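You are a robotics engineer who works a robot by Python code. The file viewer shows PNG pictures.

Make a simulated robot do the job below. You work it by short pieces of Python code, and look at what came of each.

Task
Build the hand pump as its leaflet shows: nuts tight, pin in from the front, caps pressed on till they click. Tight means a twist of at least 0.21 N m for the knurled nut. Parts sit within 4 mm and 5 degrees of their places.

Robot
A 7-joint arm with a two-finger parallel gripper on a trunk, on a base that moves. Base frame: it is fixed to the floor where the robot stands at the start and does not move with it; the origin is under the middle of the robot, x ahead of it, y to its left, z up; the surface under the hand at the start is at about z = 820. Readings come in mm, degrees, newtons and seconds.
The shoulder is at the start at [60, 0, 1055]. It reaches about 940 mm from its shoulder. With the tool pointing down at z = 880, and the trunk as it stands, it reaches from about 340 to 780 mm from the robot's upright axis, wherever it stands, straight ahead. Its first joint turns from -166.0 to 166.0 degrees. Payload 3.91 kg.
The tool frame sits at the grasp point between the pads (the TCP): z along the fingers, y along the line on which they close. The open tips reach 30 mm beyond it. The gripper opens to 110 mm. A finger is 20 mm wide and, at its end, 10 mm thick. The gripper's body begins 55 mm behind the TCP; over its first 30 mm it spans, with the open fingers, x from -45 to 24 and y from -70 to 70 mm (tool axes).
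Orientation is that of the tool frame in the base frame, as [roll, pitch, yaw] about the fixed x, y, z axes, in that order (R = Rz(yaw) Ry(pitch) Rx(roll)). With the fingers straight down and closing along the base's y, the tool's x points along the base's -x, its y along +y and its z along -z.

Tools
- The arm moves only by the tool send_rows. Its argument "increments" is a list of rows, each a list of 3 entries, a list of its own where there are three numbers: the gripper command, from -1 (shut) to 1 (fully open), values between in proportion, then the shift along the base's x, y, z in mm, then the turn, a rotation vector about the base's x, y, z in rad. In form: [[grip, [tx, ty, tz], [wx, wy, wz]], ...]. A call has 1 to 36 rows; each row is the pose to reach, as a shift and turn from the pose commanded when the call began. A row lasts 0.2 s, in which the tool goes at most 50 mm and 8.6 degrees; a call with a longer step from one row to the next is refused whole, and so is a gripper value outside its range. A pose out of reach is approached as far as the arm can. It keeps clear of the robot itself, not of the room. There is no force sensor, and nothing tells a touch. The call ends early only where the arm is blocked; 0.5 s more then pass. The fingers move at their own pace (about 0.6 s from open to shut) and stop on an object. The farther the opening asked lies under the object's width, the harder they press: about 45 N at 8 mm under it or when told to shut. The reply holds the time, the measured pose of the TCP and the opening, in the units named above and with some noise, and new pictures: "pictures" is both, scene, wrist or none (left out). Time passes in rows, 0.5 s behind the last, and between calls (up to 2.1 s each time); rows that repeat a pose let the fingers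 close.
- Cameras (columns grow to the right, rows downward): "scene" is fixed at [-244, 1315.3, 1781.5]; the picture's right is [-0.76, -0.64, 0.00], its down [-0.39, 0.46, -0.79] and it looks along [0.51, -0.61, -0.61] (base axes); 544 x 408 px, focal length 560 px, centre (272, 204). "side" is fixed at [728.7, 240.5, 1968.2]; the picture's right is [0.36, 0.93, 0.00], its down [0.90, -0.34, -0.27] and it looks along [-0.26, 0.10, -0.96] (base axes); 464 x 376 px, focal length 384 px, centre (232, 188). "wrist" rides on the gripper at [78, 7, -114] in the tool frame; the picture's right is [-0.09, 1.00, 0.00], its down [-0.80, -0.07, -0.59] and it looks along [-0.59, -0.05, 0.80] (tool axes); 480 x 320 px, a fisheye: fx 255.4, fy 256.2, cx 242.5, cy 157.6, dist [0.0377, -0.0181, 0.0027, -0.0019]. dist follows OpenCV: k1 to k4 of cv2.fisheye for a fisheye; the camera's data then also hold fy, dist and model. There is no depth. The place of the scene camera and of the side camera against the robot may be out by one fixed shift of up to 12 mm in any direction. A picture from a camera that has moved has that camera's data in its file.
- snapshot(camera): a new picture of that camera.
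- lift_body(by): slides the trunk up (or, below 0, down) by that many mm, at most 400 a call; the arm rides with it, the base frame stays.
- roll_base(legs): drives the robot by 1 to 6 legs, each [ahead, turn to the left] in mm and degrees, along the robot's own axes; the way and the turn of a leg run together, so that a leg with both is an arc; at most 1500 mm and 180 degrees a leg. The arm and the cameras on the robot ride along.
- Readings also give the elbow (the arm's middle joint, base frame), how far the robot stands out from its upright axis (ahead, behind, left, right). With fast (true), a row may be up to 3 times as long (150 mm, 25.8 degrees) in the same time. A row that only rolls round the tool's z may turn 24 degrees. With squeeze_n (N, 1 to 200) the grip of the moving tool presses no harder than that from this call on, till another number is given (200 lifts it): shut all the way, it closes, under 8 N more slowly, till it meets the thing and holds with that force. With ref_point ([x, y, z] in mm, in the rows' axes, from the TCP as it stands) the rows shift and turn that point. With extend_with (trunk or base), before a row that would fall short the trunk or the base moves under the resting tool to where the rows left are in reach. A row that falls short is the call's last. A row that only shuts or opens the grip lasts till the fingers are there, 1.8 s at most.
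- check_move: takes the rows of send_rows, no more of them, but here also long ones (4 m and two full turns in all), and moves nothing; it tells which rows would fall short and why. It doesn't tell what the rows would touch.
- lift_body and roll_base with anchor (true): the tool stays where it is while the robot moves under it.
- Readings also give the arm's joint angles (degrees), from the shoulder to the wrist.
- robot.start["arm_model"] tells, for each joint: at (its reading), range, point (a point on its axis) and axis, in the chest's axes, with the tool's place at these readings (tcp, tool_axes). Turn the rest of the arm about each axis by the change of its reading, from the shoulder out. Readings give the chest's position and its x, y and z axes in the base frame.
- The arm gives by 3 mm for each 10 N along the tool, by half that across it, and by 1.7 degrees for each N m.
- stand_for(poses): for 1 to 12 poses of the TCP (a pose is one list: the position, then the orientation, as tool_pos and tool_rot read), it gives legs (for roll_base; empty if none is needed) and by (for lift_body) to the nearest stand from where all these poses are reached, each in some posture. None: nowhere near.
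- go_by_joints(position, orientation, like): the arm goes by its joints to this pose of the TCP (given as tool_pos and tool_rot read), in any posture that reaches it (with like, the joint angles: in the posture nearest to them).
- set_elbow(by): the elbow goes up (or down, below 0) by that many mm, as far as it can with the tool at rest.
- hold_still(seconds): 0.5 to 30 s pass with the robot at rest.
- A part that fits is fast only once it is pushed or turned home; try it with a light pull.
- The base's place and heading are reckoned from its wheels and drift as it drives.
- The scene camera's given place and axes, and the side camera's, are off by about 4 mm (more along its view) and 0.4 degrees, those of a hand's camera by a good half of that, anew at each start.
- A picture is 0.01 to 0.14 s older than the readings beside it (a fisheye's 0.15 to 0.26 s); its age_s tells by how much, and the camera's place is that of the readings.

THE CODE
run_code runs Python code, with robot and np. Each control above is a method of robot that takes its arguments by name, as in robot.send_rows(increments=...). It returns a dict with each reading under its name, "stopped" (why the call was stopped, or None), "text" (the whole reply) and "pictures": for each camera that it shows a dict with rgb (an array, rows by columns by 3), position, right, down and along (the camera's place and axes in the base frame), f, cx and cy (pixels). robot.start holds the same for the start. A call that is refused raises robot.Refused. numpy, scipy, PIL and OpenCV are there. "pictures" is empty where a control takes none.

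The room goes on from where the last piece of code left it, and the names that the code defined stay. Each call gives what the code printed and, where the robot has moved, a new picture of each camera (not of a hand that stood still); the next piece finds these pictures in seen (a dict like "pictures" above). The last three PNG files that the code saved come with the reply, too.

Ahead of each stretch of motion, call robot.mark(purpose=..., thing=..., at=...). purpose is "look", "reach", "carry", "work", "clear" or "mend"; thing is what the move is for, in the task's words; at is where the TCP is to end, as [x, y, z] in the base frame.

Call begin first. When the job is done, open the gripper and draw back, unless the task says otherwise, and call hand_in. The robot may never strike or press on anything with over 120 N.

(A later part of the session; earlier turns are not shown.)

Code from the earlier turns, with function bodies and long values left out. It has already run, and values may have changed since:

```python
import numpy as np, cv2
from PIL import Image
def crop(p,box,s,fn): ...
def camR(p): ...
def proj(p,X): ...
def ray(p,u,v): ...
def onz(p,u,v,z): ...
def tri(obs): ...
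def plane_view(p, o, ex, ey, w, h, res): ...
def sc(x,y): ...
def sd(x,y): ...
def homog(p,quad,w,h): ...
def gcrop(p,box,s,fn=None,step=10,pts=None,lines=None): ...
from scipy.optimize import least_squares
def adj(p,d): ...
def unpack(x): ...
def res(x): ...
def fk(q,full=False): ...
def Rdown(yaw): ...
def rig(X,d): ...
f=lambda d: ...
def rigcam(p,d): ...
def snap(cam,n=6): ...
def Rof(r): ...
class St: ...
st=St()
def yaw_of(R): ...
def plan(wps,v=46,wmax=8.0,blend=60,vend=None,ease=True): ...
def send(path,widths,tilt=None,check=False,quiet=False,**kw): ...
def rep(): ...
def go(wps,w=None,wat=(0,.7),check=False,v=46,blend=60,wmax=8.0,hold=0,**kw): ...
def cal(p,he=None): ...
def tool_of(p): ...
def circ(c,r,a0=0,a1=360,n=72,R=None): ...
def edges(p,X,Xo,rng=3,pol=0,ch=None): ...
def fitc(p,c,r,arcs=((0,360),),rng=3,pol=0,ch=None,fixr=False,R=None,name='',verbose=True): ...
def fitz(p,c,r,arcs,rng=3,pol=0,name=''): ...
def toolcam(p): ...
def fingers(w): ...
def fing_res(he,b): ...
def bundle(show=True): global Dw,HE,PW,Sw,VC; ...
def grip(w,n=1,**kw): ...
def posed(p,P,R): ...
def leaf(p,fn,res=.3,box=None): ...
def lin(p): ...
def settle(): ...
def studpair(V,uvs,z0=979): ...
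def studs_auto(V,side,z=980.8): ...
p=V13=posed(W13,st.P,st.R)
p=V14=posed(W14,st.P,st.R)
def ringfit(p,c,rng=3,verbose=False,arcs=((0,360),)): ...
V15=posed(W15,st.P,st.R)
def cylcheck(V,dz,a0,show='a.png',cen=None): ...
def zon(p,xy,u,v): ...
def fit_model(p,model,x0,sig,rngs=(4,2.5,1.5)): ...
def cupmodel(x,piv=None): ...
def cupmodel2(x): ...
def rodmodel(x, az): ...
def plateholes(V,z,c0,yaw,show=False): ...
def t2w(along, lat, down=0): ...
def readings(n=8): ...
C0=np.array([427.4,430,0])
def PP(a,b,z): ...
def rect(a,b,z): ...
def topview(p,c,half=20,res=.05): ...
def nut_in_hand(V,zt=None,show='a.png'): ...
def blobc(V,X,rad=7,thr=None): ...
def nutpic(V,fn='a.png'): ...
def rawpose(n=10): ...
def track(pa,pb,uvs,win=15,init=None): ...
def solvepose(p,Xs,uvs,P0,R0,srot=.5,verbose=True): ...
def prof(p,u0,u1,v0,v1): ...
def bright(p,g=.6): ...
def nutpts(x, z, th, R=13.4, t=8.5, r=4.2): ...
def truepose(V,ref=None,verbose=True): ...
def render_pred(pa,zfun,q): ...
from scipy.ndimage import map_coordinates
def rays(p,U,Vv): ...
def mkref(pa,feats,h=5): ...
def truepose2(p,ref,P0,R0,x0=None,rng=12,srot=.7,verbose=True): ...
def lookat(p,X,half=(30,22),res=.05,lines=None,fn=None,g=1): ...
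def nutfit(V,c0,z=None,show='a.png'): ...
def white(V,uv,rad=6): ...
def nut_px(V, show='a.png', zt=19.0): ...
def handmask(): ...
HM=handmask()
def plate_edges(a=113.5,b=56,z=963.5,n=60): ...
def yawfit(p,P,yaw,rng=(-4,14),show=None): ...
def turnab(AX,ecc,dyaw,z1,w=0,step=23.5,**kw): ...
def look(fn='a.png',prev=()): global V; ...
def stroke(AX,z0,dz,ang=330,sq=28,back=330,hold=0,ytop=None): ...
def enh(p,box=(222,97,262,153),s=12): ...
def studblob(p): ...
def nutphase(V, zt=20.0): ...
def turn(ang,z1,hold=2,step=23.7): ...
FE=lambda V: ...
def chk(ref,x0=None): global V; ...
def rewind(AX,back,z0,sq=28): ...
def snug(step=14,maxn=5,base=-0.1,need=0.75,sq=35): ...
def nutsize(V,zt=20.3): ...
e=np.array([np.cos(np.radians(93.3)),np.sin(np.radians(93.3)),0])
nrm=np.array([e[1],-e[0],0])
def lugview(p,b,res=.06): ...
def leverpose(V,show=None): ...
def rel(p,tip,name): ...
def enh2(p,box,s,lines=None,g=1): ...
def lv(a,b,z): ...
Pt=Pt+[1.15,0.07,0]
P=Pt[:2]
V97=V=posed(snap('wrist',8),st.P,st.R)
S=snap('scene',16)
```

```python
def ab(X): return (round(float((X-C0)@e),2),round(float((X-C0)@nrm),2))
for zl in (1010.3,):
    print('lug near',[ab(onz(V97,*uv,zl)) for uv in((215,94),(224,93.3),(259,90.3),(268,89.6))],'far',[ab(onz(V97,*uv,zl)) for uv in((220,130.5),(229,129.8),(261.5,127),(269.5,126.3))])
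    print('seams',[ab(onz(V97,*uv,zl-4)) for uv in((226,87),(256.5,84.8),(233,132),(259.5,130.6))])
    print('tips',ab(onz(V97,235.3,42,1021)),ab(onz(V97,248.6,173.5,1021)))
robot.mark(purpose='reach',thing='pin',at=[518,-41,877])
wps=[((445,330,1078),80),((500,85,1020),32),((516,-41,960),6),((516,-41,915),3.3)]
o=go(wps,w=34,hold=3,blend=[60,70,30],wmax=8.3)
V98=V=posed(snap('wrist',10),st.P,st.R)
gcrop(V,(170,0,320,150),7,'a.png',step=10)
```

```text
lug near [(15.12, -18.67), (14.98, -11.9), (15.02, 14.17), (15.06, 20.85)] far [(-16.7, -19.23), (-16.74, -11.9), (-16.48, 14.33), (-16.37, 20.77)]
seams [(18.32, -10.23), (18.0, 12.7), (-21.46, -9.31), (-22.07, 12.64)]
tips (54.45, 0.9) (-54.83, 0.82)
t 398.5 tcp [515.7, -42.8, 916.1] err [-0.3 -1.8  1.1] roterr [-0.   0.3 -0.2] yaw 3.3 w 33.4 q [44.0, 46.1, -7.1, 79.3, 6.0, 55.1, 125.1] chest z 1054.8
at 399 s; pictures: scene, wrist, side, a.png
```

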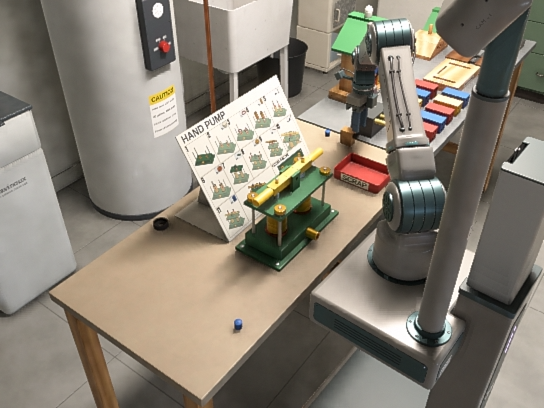

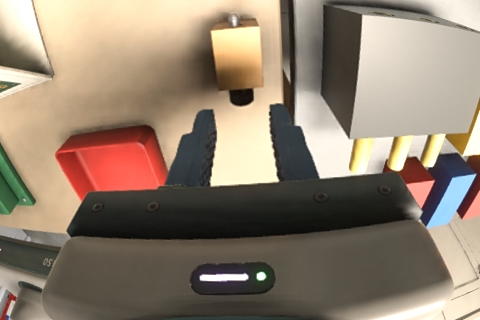

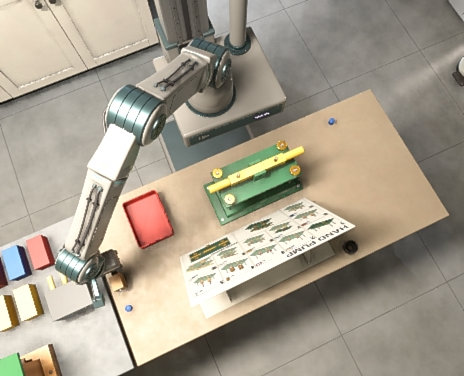

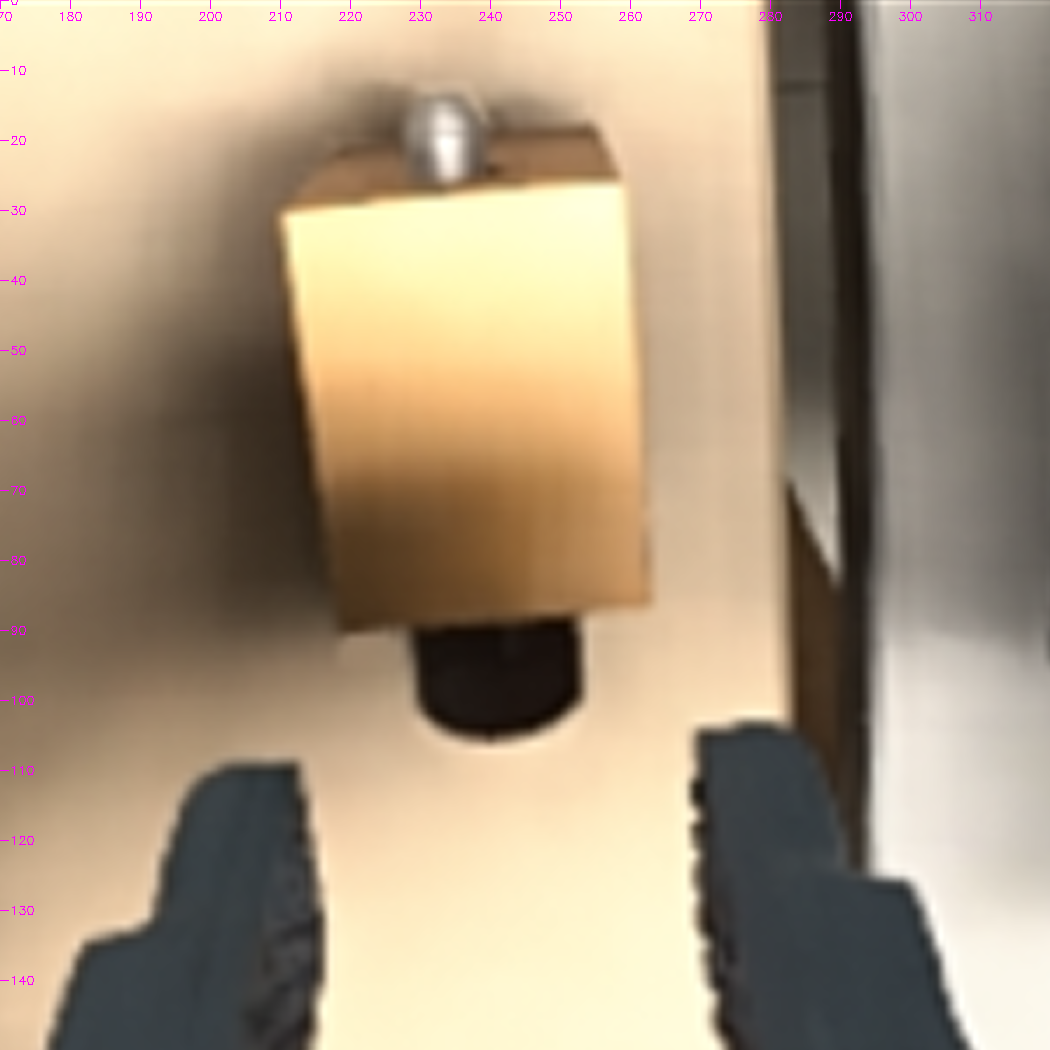

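```python
zt=820.0
b1=onz(V,217.8,21.6,zt); b2=onz(V,255.3,18,zt); print(b1.round(1),b2.round(1),np.linalg.norm(b1-b2))
T=[(210.2,30.2),(258.8,26),(263,86.3),(218.3,90.3)]
for z in (866,868,870,872):
    c=[onz(V,*uv,z) for uv in T]; print(z,[x[:2].round(1) for x in c],'w',np.linalg.norm(c[0]-c[1]).round(2),np.linalg.norm(c[2]-c[3]).round(2),'len',np.linalg.norm(c[0]-c[3]).round(2),'yaw',np.degrees(np.arctan2(*((c[0]+c[1]-c[2]-c[3])[1::-1]))).round(2))
for z in (853,855,857):
    l=onz(V,229.5,98.5,z); r=onz(V,253.2,97,z); tl=onz(V,228,19.5,z); tr=onz(V,239.3,18.6,z); print(z,'head',((l+r)/2).round(1),np.linalg.norm(l-r).round(2),'tip',((tl+tr)/2).round(1),np.linalg.norm(tl-tr).round(2),'head end top',onz(V,240.3,105.8,z+8).round(1))
S=snap('scene',16)
gcrop(V,(222,6,246,30),30,'a.png',step=2)
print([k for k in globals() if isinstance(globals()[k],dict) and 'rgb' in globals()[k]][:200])
```

```text
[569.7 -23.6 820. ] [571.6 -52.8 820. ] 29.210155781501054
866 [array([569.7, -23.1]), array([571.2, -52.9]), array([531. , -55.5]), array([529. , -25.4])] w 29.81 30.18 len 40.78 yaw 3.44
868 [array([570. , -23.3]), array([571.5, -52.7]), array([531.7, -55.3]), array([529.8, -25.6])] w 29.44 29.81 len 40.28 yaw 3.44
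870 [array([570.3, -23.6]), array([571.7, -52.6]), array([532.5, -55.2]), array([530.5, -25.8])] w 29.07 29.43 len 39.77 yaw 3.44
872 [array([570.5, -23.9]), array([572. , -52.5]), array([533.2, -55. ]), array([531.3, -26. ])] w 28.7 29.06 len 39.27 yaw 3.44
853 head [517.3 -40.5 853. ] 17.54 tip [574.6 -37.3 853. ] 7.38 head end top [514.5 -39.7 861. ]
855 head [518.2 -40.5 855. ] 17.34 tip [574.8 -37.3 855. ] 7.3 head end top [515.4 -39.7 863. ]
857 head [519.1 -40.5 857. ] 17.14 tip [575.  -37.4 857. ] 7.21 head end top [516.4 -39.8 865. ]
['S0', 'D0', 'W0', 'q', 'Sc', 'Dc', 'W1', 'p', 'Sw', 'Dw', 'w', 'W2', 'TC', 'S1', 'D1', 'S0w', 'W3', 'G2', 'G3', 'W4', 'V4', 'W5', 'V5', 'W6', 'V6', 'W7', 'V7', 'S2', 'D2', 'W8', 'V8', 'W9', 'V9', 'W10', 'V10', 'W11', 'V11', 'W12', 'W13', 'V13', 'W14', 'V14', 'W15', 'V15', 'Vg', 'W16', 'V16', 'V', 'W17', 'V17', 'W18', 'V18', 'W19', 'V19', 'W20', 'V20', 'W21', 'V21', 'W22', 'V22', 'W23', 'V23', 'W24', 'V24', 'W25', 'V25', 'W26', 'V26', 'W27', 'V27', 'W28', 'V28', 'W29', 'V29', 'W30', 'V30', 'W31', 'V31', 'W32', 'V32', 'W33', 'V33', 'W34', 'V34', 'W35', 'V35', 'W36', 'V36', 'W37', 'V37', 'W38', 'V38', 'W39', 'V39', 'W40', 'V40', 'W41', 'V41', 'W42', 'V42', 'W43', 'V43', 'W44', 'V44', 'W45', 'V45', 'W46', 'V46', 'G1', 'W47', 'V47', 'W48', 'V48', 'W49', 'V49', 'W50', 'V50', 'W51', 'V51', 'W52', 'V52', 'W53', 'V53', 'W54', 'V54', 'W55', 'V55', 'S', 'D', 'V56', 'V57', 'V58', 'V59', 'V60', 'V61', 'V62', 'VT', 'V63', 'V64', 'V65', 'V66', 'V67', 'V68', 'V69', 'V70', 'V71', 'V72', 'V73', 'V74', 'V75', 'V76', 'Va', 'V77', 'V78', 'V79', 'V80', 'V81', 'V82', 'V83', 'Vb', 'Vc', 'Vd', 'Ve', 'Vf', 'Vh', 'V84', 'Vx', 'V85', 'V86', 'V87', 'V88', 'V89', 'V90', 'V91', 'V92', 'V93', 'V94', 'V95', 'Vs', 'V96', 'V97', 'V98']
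at 399 s; pictures: a.png
```

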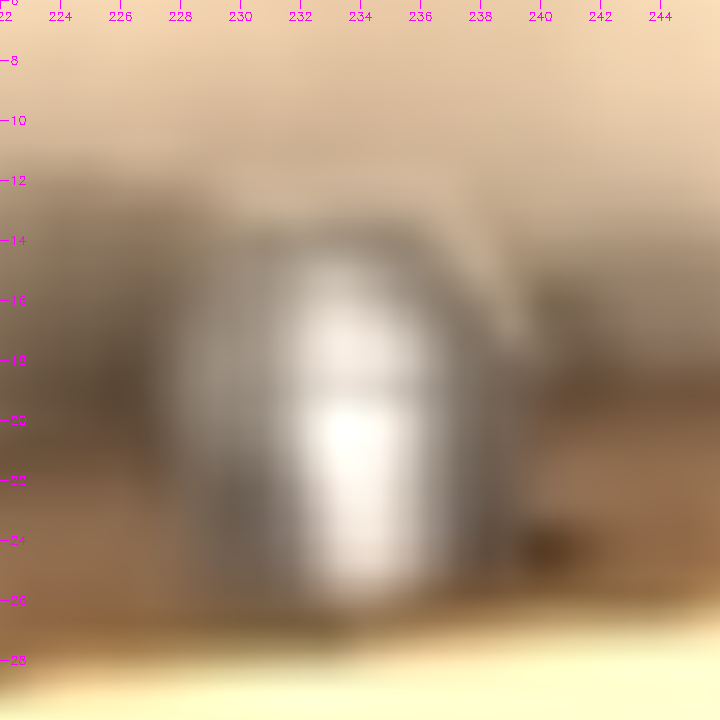

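```python
Xh=np.array([523,-40.6,855.])
cand=[]
for k,p in list(globals().items()):
    if isinstance(p,dict) and 'rgb' in p and k.startswith('V') and k[1:].isdigit() and p['rgb'].shape[0]==320:
        d=Xh-p['position']
        if d@p['along']<=0: continue
        u,v=proj(p,Xh)
        if 8<u<472 and 8<v<312 and HM[int(v),int(u)]: cand.append((round(np.linalg.norm(d)),k,int(u),int(v),round(float(np.degrees(np.arcsin(-d[2]/np.linalg.norm(d))))),round(float(np.degrees(np.arctan2(d[1],d[0]))))))
cand.sort(); print(cand)
ims=[lookat(globals()[c[1]],Xh+[12,0,0],half=(40,40),res=.2,g=.7) for c in cand[:8]]
while len(ims)<8: ims.append(ims[0]*0)
Image.fromarray(np.vstack([np.hstack(ims[:4]),np.hstack(ims[4:8])])).save('a.png')
```

```text
[(157, 'V15', 87, 149, 43, 38), (160, 'V14', 87, 149, 43, 38), (187, 'V98', 241, 91, 68, 177), (193, 'V13', 118, 114, 53, 38), (369, 'V27', 40, 161, 34, -60), (421, 'V32', 62, 228, 26, -47), (533, 'V50', 11, 145, 32, -68), (553, 'V49', 22, 133, 35, -68), (560, 'V33', 25, 130, 36, -68), (561, 'V52', 27, 129, 36, -68), (684, 'V84', 32, 224, 23, -70)]
at 399 s; pictures: a.png
```

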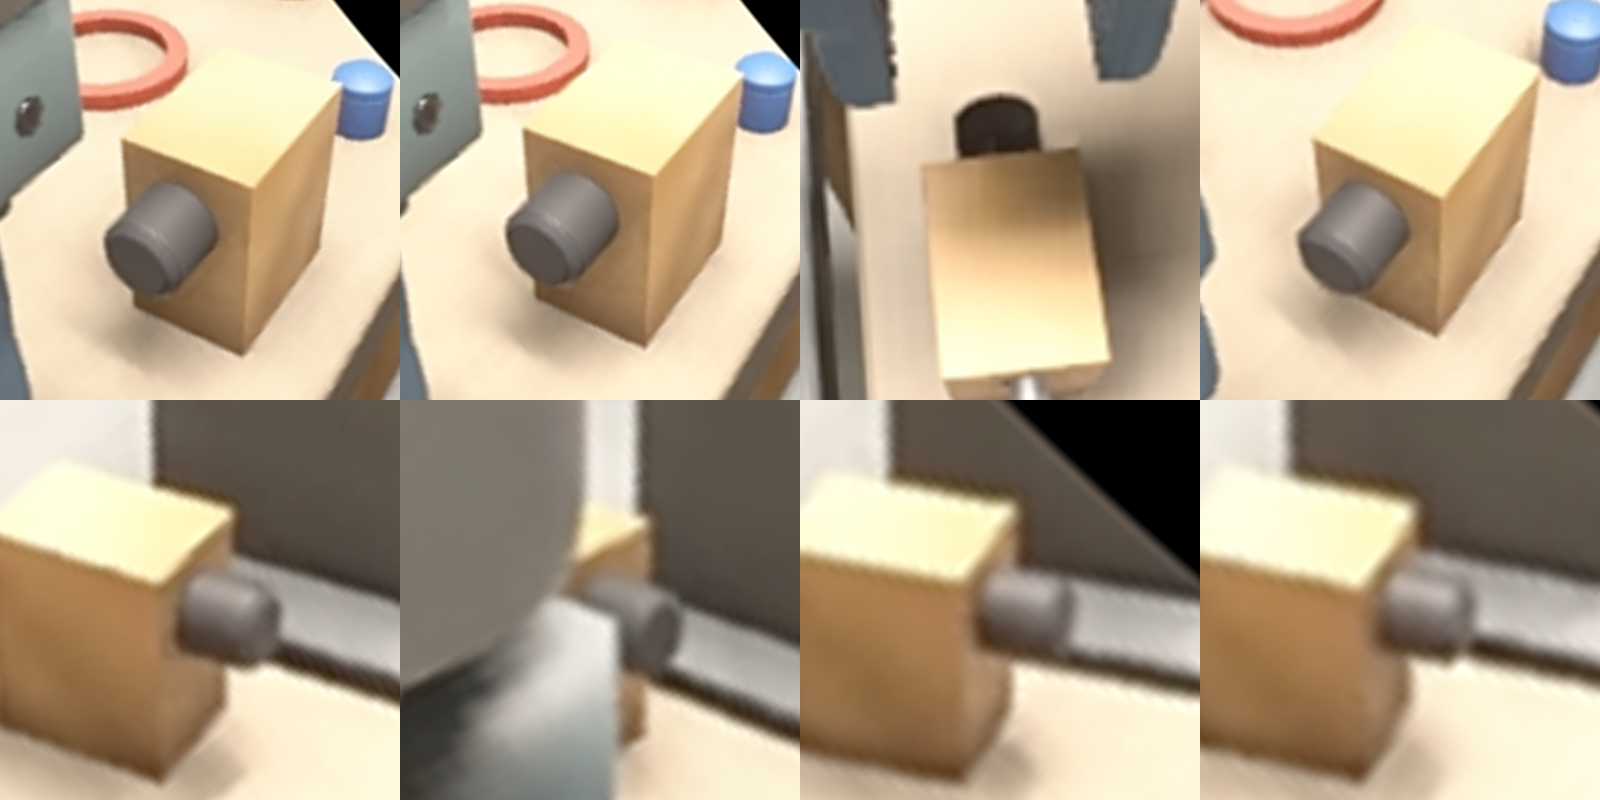

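```python
p=V15
def lookinv(p,X,ij,half=(40,40),res=.2):
    d=X-p['position']; d/=np.linalg.norm(d); ex=np.cross(d,[0,0,1.]); ex/=np.linalg.norm(ex); ey=np.cross(d,ex)
    return proj(p,X+ex*(ij[0]*res-half[0])+ey*(ij[1]*res-half[1]))
im=lookat(p,Xh+[12,0,0],half=(40,40),res=.08,g=.8)
for k in range(0,1000,100): cv2.line(im,(k,0),(k,10),(255,0,255)); cv2.line(im,(0,k),(10,k),(255,0,255))
obs=np.array([lookinv(p,Xh+[12,0,0],np.array(ij)) for ij in((122,140),(253,188),(244,356),(134,305),(342,87),(320,246))])
def blk(x):
    cx,cy,H,yw,W,L=x; u=np.array([np.cos(np.radians(yw)),np.sin(np.radians(yw)),0]); v=np.array([-u[1],u[0],0]); o=np.array([cx,cy,820.]); Z=np.array([0,0,H])
    return np.array([o+v*W/2+Z,o-v*W/2+Z,o-v*W/2,o+v*W/2,o-v*W/2+u*L+Z,o-v*W/2+u*L]),o,u,v
s=least_squares(lambda x:(proj(p,blk(x)[0])-obs).ravel(),[530,-40,48,3.4,30,40]); print(s.x.round(2),np.abs(s.fun).max().round(2))
_,o_,u_,v_=blk(s.x); Rm=np.c_[v_,[0,0,1],u_]
def headlines(h,L,r=8.75):
    return [circ(o_+[0,0,h]-u_*l,rr,0,360,40,Rm) for l,rr in((0.3,r),(L-2,r),(L,r-1.5))]
Image.fromarray(np.hstack([im,lookat(p,Xh+[12,0,0],half=(40,40),res=.08,g=.8,lines=headlines(35,16)+[blk(s.x)[0][[0,1,2,3,0]]])])[200:900]).save('a.png')
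```

```text
[530.41 -40.33  47.06   3.32  28.82  39.77] 0.36
at 399 s; pictures: a.png
```

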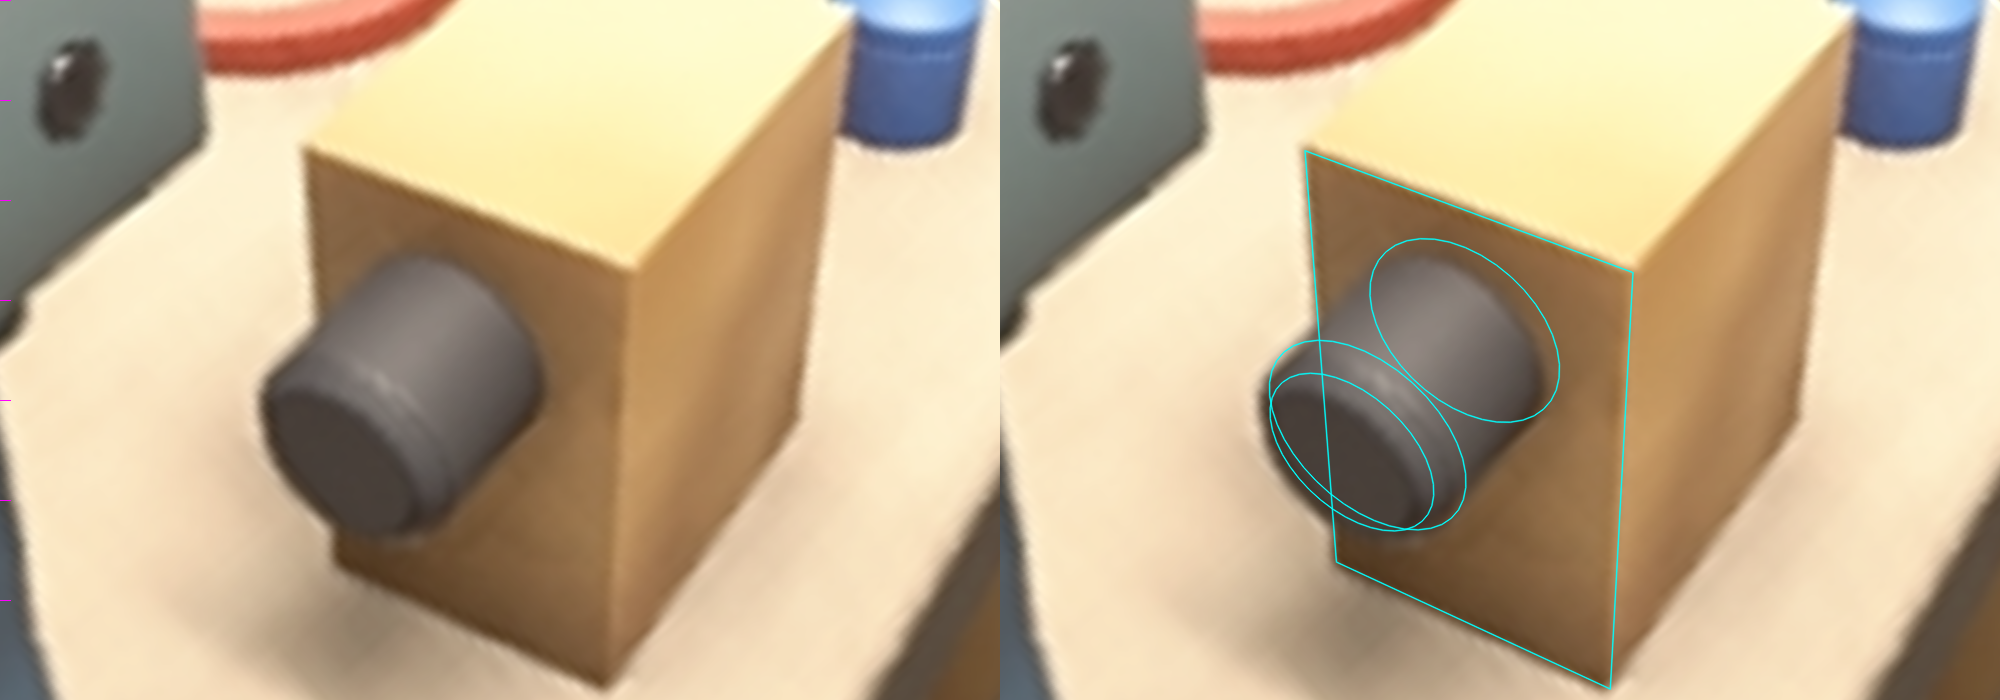

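```python
ypin=3.4; up=np.array([np.cos(np.radians(ypin)),np.sin(np.radians(ypin)),0])
face=np.array([530.9,-40.4,856.4]); G=face-13.6*up
send(np.array([[516.3,-41.1,903,ypin],[*G[:2],890,ypin],[*G[:2],881,ypin],[*G[:2],878.5,ypin],[*G[:2],878.5,ypin],[*G[:2],878.5,ypin]]),[31]*6)
V99=V=posed(snap('wrist',10),st.P,st.R)
gcrop(V,(180,10,310,150),8,'a.png',step=10)
```

```text
t 400.2 tcp [516.2, -41.0, 879.0] err [-1.1  0.2  0.5] roterr [-0.   0.3 -0.3] yaw 3.4 w 30.8 q [44.8, 49.0, -5.7, 80.4, 5.2, 51.0, 125.7] chest z 1055.2
at 400 s; pictures: scene, wrist, side, a.png
```

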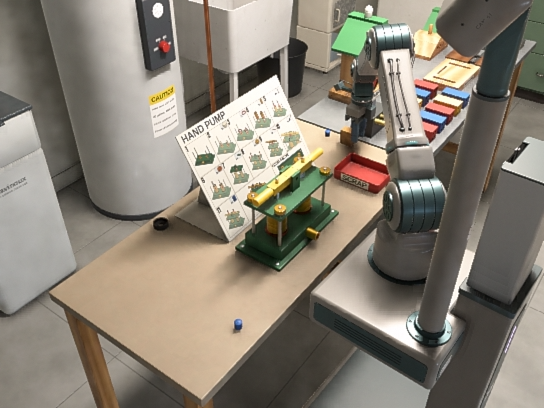

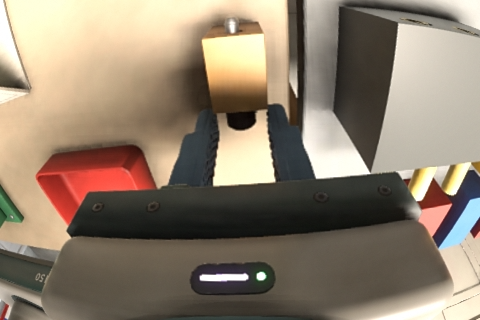

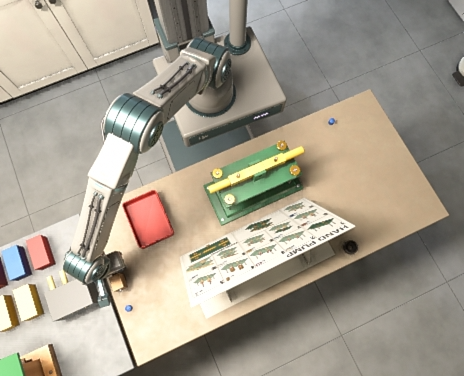

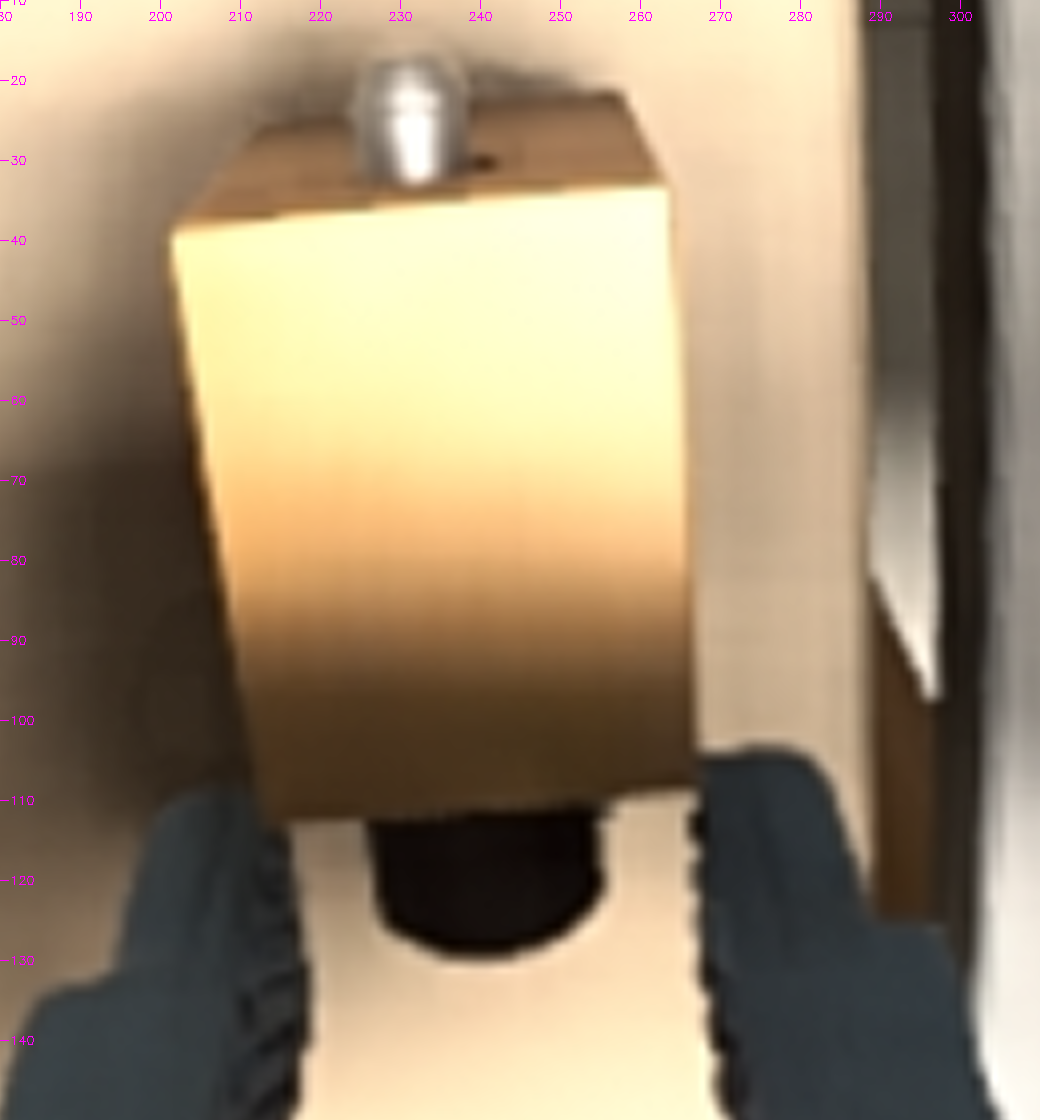

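```python
VT=posed(V,np.zeros(3),np.eye(3))
def blkfit(VT,T,B,x0):
    obs=np.array(T+B)
    def m(x):
        cx,cy,zt,yw,W,L,H=x; u=np.array([np.cos(np.radians(yw)),np.sin(np.radians(yw)),0]); v=np.array([-u[1],u[0],0]); o=np.array([cx,cy,zt])
        return np.array([o+u*L-v*W/2,o+u*L+v*W/2,o+v*W/2,o-v*W/2,o+u*L-v*W/2+[0,0,H],o+u*L+v*W/2+[0,0,H]])
    s=least_squares(lambda x:np.r_[(proj(VT,m(x))-obs).ravel(),(x[5]-40)*20],x0); print('face x,y, top z, yaw, W, L, H',s.x.round(2),np.abs(s.fun).max().round(2)); return s.x
xa=blkfit(posed(V98,np.zeros(3),np.eye(3)),T,[(217.8,21.6),(255.3,18)],[15,0,46,0,29,40,47])
xb=blkfit(VT,[(201.2,38.7),(263.3,33.1),(266.8,108.2),(212.6,113.2)],[(212.3,26),(257.3,21.6)],[14,0,10,0,29,40,47])
zp=xb[2]+12
for nm,a,b in (('head',(226.7,120.5),(255.7,119)),('shaft',(224.3,25),(238.6,24))):
    A=onz(VT,*a,zp); B=onz(VT,*b,zp); print(nm,((A+B)/2).round(2),np.linalg.norm(A-B).round(2))
print('tip',onz(VT,231,16.8,zp).round(2),'head end',onz(VT,240.5,130.3,zp-7.5).round(2))
```

```text
face x,y, top z, yaw, W, L, H [14.72  0.3  47.07 -0.06 29.55 40.   48.85] 0.3
face x,y, top z, yaw, W, L, H [16.14  0.23 10.38  0.04 29.25 40.   47.79] 0.38
head [ 4.13 -0.1  22.38] 17.42
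shaft [59.99 -0.03 22.38] 7.28
tip [63.99  0.15 22.38] head end [ 1.24 -0.7  14.88]
at 400 s; pictures: none, as the robot has not moved
```

```python
def blockin(p,obs):
    s=least_squares(lambda x:(proj(p,blk(x)[0])-obs).ravel(),[530,-40,48,3.4,30,40]); return s.x
res=[]
for nm,p,ij in (('V15',V15,((122,140),(253,188),(244,356),(134,305),(342,87),(320,246))),('V14',V14,((124,129),(255,176),(246,347),(137,296),(344,77),(321,236))),('V13',V13,((114,140),(244,198),(238,336),(130,280),(342,72),(322,214)))):
    obs=np.array([lookinv(p,Xh+[12,0,0],np.array(q)) for q in ij]); x=blockin(p,obs); _,o_,u_,v_=blk(x); Rm=np.c_[v_,[0,0,1],u_]
    c,r=fitc(p,o_+[0,0,35]-u_*17.3,6.3,rng=3,R=Rm,verbose=False)
    d=c-p['position']; 
    t=(0.3-(p['position']-o_)@v_)/(d@v_); X=p['position']+d*t
    c2,r2=fitc(p,o_+[0,0,35]-u_*2.5,8.7,rng=3,R=Rm,arcs=((60,190),),fixr=True,verbose=False); d2=c2-p['position']; X2=p['position']+d2*((0.3-(p['position']-o_)@v_)/(d2@v_))
    print(nm,x.round(1),'end disc r',round(r,2),'out',round(-(X-o_)@u_,2),'below top',round(x[2]-(X-o_)[2],2),'| inner rim out',round(-(X2-o_)@u_,2),'below top',round(x[2]-(X2-o_)[2],2))
    res.append(lookat(p,Xh+[0,0,0],half=(20,20),res=.08,g=.8,lines=[circ(c,r,0,360,40,Rm),circ(c2,8.7,0,360,40,Rm)]))
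Image.fromarray(np.hstack(res)).save('a.png')
```

```text
V15 [530.4 -40.3  47.1   3.3  28.8  39.8] end disc r 6.91 out 17.04 below top 12.6 | inner rim out 1.73 below top 13.31
V14 [532.9 -39.1  47.6   3.5  29.   40.3] end disc r 7.07 out 17.68 below top 12.42 | inner rim out 2.04 below top 13.21
V13 [530.7 -38.6  47.2   3.4  28.9  40.3] end disc r 7.08 out 17.19 below top 12.33 | inner rim out 2.06 below top 12.86
at 400 s; pictures: a.png
```

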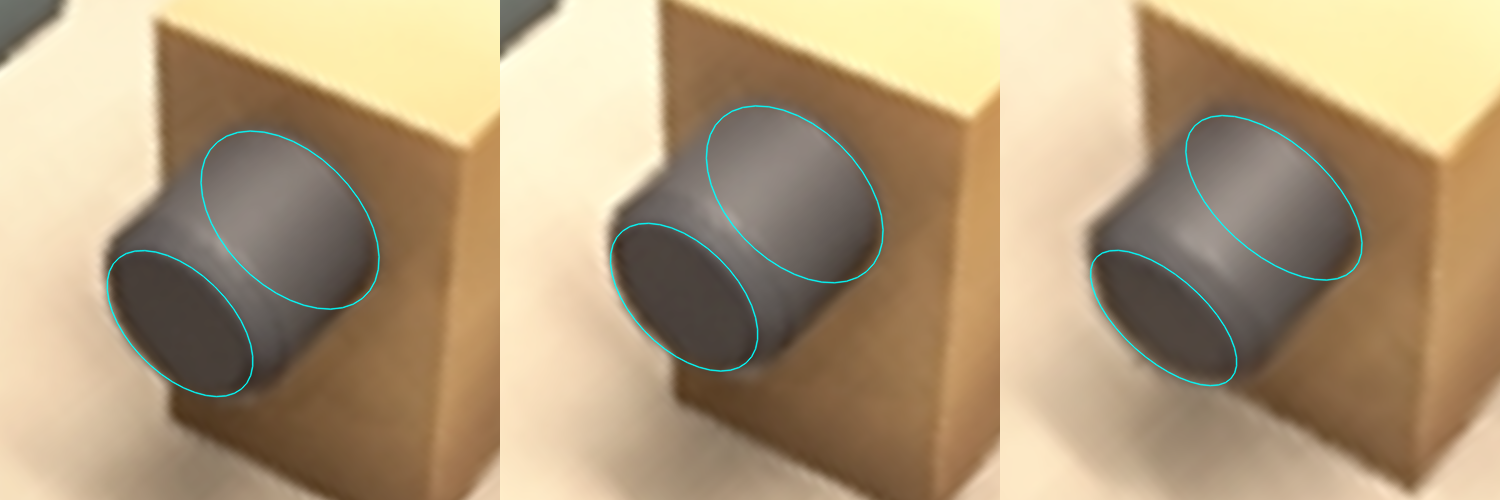

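```python
Pn=t2w(3.5,0,0)
send(np.array([[*Pn[:2],878.0,ypin],[*Pn[:2],878.0,ypin],[*Pn[:2],878.0,ypin]]),[26,26,0],squeeze_n=45)
V100=V=posed(snap('wrist',10),st.P,st.R); VT=posed(V,np.zeros(3),np.eye(3))
def blkauto(VT,x0):
    x0=np.array(x0,float)
    def lines(x,off=0):
        cx,cy,zt,yw,W=x; u=np.array([np.cos(np.radians(yw)),np.sin(np.radians(yw)),0]); v=np.array([-u[1],u[0],0]); o=np.array([cx,cy,zt]); t=np.linspace(0,1,14)[:,None]
        return [o+u*(6+32*t)+v*(W/2+off),o+u*(6+32*t)-v*(W/2+off),o+u*(40+off)+v*(W*.8*(t-.5))]
    x=x0
    for it in range(3):
        D=[edges(VT,a,b,4 if it==0 else 2,0,None) for a,b in zip(lines(x),lines(x,.5))]
        s=least_squares(lambda y:np.r_[np.concatenate([((proj(VT,a)-E)*N).sum(1)[ok] for a,(E,N,ok) in zip(lines(y),D)]),(y[4]-WB)*30 if WB else (y[2]-x0[2])*30],x,loss='cauchy',f_scale=.3); x=s.x
    return x
WB=None; xb2=blkauto(posed(V99,np.zeros(3),np.eye(3)),xb[:5]); print(xb2.round(2)); WB=xb2[4]
xc=blkauto(VT,xb2-[3.5,0,.5,0,0]); print(xc.round(2))
gcrop(V,(180,10,310,150),8,'a.png',step=10)
```

```text
t 401.1 tcp [518.3, -41.8, 879.9] err [-2.5 -0.8  1.9] roterr [-0.   0.2 -0.1] yaw 3.4 w 16.3 q [44.8, 49.3, -5.6, 79.9, 5.2, 51.2, 125.4] chest z 1055.2
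[16.15  0.42 10.38 -0.13 29.51]
[13.18  0.56  9.89  0.32 29.51]
at 401 s; pictures: scene, wrist, side, a.png
```

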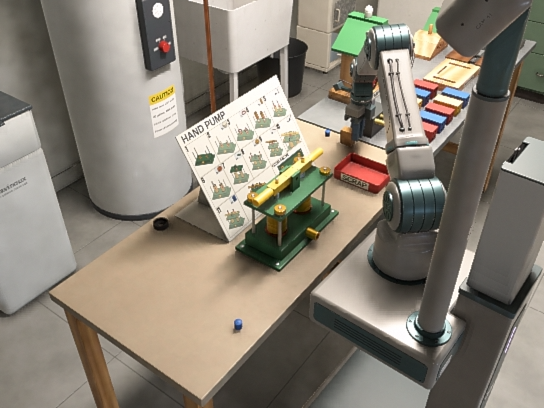

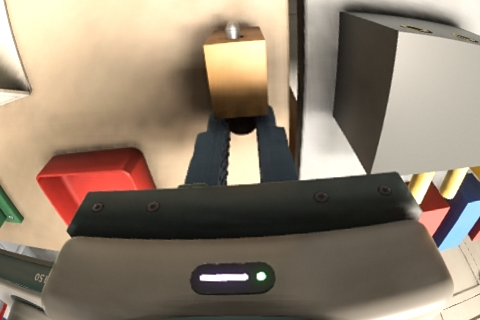

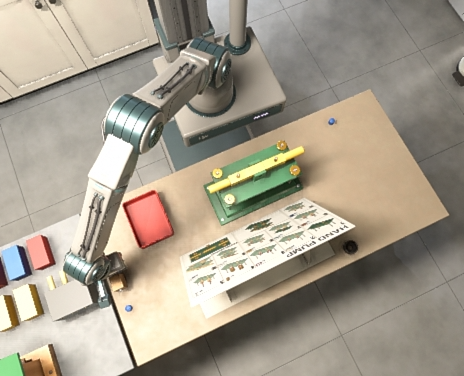

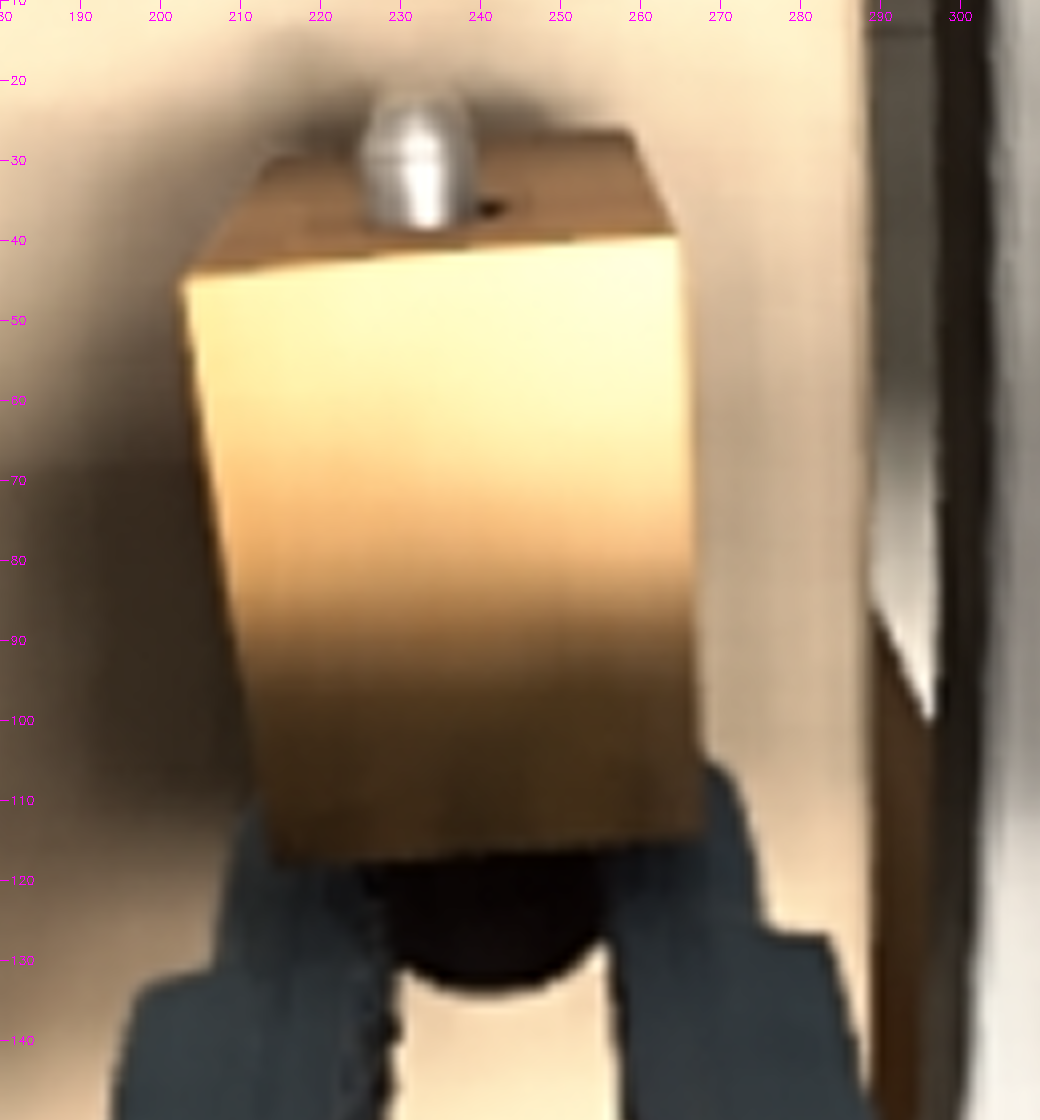

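```python
robot.mark(purpose='carry',thing='pin',at=[396,428,1020])
P0=st.P.copy()
o=send(np.array([[*(P0-up*d),ypin] for d in (4,11,20)]),[0]*3)
V=posed(snap('wrist',4),st.P,st.R); x=blkauto(posed(V,np.zeros(3),np.eye(3)),xc+[19,0,0,0,0]); print(x.round(2))
if x[0]>27:
    o=send(np.array([[*(P0-up*d),ypin] for d in (32,45,56,60,60)]),[0]*5)
V101=V=posed(snap('wrist',10),st.P,st.R)
gcrop(V,(180,0,310,150),7,'a.png',step=10)
S=snap('scene',16); lookat(S,t2w(25,0,20),half=(70,60),res=.16,fn='b.png',lines=[[t2w(12,0,23.2),t2w(61,0,23.2)]]);
```

```text
t 402.2 tcp [499.3, -43.1, 878.1] err [-1.6 -0.9  0.1] roterr [-0.   0.1 -0.3] yaw 3.4 w 16.3 q [45.9, 47.6, -5.8, 83.4, 5.4, 49.2, 124.0] chest z 1055.1
[31.25  0.7  10.55  0.16 29.51]
t 404.2 tcp [459.8, -46.1, 879.4] err [-1.1 -1.5  1.4] roterr [-0.   0.2 -0.2] yaw 3.4 w 16.3 q [48.6, 45.0, -6.3, 89.0, 5.8, 46.4, 120.2] chest z 1055.2
at 404 s; pictures: scene, wrist, side, a.png, b.png
```

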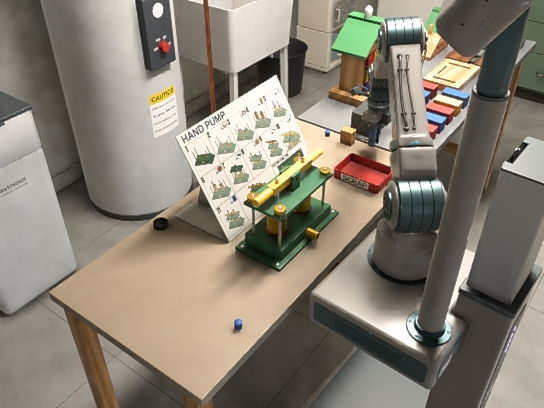

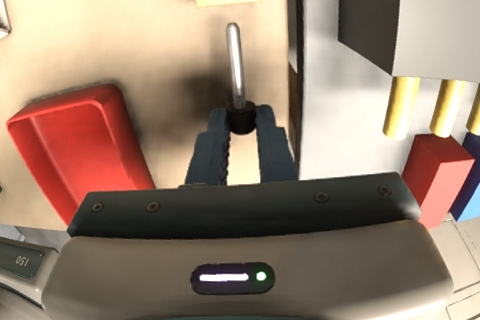

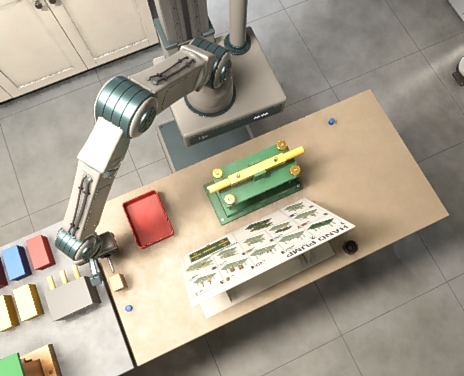

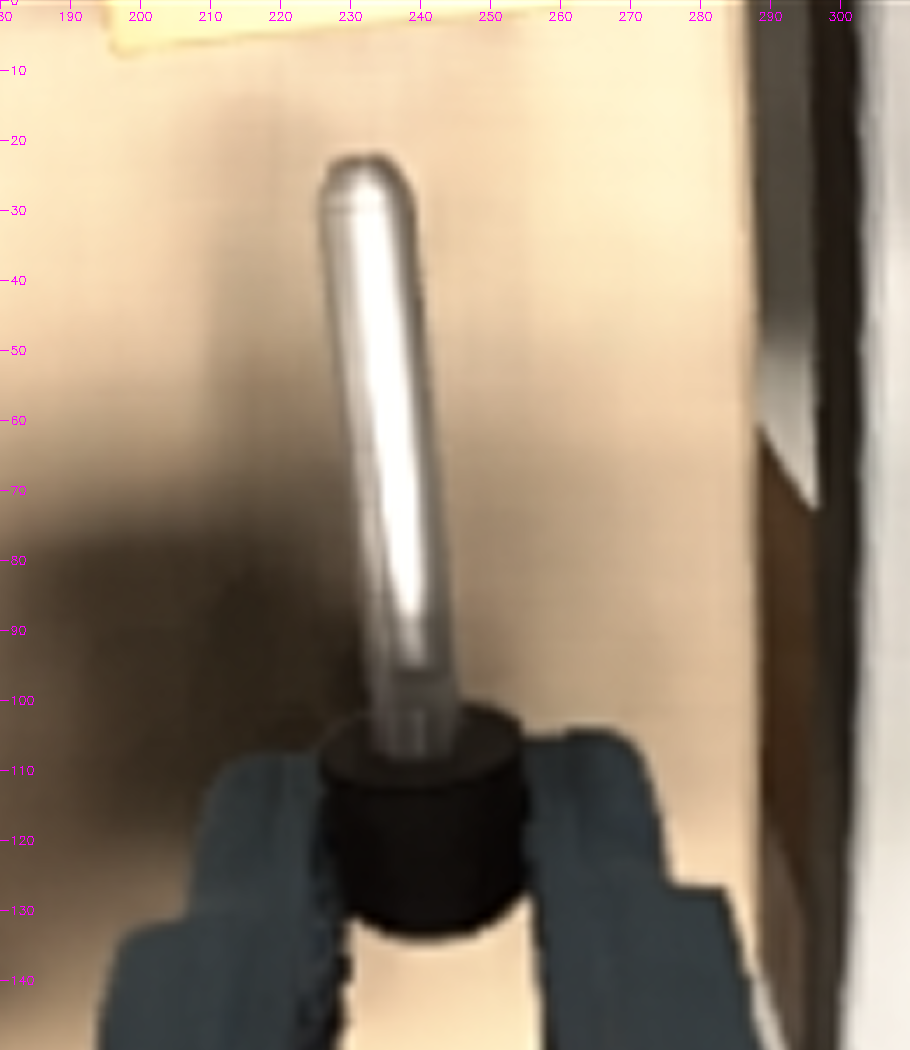

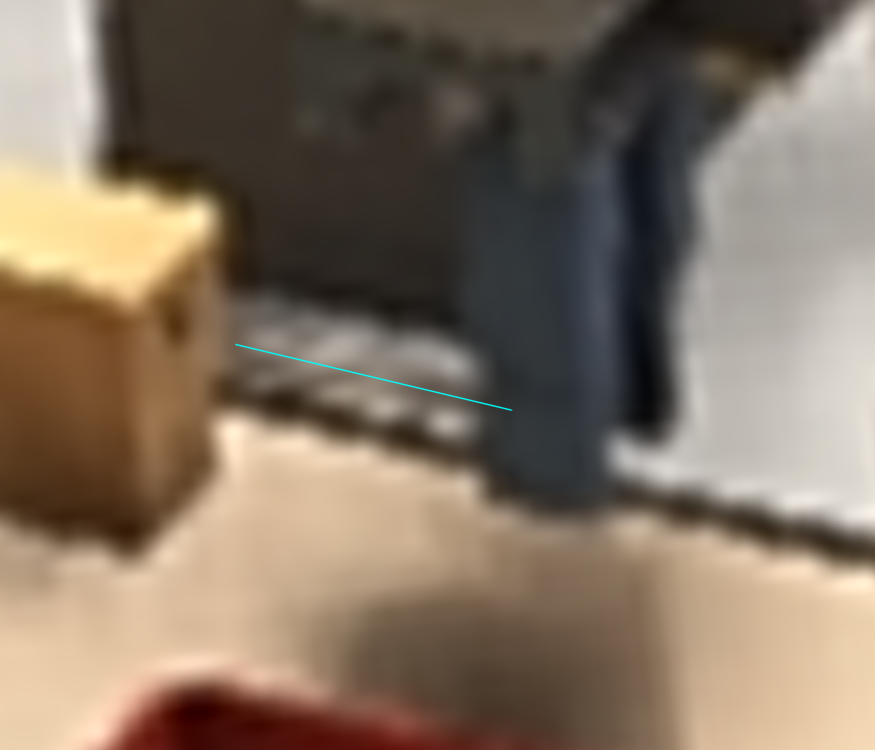

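```python
VT=posed(V,np.zeros(3),np.eye(3))
for zp in (23.2,):
    for a,b in (((225.7,31),(239.2,30)),((229.2,60),(242.3,59)),((232.3,92),(245,91))):
        A=onz(VT,*a,zp); B=onz(VT,*b,zp); print(((A+B)/2).round(2),np.linalg.norm(A-B).round(2))
    print('tip',onz(VT,231.3,22.3,zp).round(2),'under head',onz(VT,239.8,106.3,zp).round(2))
H=PP(0,-20.5,996.5); Pt=H-nrm*71+[0,0,23.2]; print(Pt)
wps=[((455,-35,960),ypin),((350,170,1028),ypin),((334,310,1024),3.3),(Pt,3.3)]
go(wps+[(Pt+nrm*60,3.3)],check=True)
print(robot.stand_for(poses=[[*Pt,180,0,3.3],[*(Pt+nrm*60),180,0,3.3]])['text'])
```

```text
[56.67  0.12 23.2 ] 6.96
[40.77  0.28 23.2 ] 7.05
[21.98  0.07 23.2 ] 7.24
tip [61.03 -0.03 23.2 ] under head [12.64 -0.14 23.2 ]
[ 336.05  424.73 1019.7 ]
every row is in reach
legs: []
by: 0.0
at 404 s; pictures: scene, wrist, side
```

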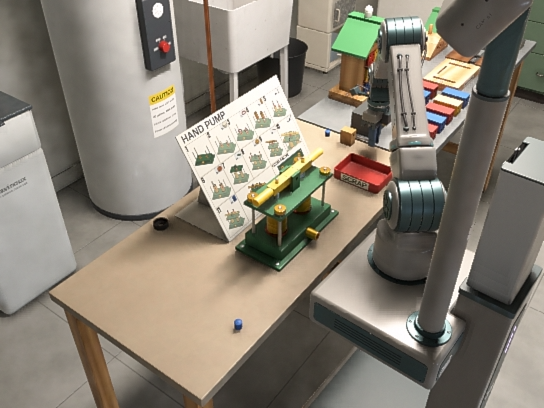

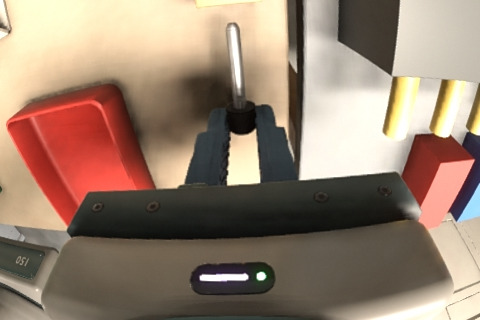

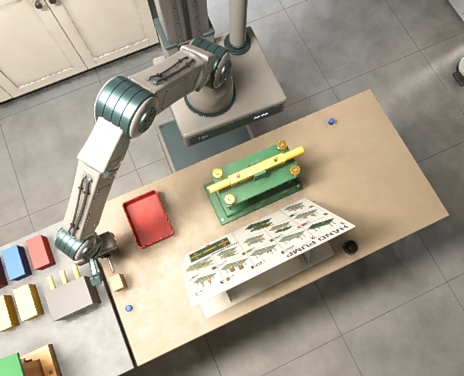

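```python
def shaftw(p,zp=23.2,xs=np.arange(20,58,4.)):
    VT=posed(p,np.zeros(3),np.eye(3)); im=p['rgb'].astype(float); out=[]
    for x0 in xs:
        ys=np.arange(-8,8.01,.05); prof=0
        for dx in (-1.5,-.75,0,.75,1.5):
            U=proj(VT,np.c_[np.full(len(ys),x0+dx),ys,np.full(len(ys),zp)]); prof=prof+np.stack([map_coordinates(im[...,k],[U[:,1],U[:,0]],order=1) for k in range(3)],1)/5
        ed=[]
        for sgn in(-1,1):
            bg=prof[(ys*sgn>5.2)&(ys*sgn<6.2)].mean(0); fg=prof[(ys*sgn>2.5)&(ys*sgn<3.0)].mean(0)
            ch=lambda c:(c[...,0]-c[...,2])
            a=(ch(prof)-ch(bg))/(ch(fg)-ch(bg)); m=(ys*sgn>2.5)&(ys*sgn<5.5); ed.append(2.5+np.clip(a[m],0,1.0).sum()*.05)
        out.append((x0,round(ed[0]+ed[1],2),round((ed[1]-ed[0])/2,2)))
    return out
Vp=posed(snap('wrist',20),st.P,st.R); print(np.array(shaftw(Vp)))
wps=[((455,-35,960),ypin),((350,170,1028),ypin),((334,310,1024),3.3),(Pt,3.3)]
o=go(wps,hold=3,blend=[50,70,50],v=42); print(o['text'])
V102=V=posed(snap('wrist',12),st.P,st.R)
gcrop(V,(0,0,480,180),2.9,'a.png',step=40,pts=[PP(98,-40,981),PP(-98,-40,981),H])
S=snap('scene',16); lookat(S,H-nrm*15,half=(60,50),res=.12,fn='b.png');
```

```text
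[[20.    9.1  -0.73]
 [24.    7.78 -0.14]
 [28.    6.58  0.44]
 [32.    7.57 -0.05]
 [36.    7.61 -0.04]
 [40.    7.49 -0.01]
 [44.    7.63 -0.06]
 [48.    7.64 -0.05]
 [52.    7.5   0.02]
 [56.    7.45  0.03]]
t 408.3 tcp [334.5, 423.5, 1021.0] err [-1.6 -1.2  1.3] roterr [-0.   0.2 -0.1] yaw 3.3 w 16.3 q [22.7, -16.2, 22.4, 146.7, 8.0, 48.8, 170.8] chest z 1054.8
t: 408.3
tool_pos: [334.5, 423.5, 1021.0]
tool_rot: [180.0, 0.2, 3.2]
gripper_width: 16.3
joint angles: [22.7, -16.2, 22.4, 146.7, 8.0, 48.8, 170.8]
elbow: [47.4, 451.4, 1431.0]
joints allow a turn about the tool's z of: [70.0, -360.0]
trunk travel left (down, up): [-500.0, 110.0]
robot x, y, heading: [51.2, 407.2, 0.5]
stands out: [388.0, 252.0, 265.0, 258.0]
chest position: [50.4, 407.4, 1054.8]
chest axes: [[1.0, 0.0082, 0.0], [-0.0082, 1.0, -0.0001], [0.0, 0.0001, 1.0]]
at 408 s; pictures: scene, wrist, side, a.png, b.png
```

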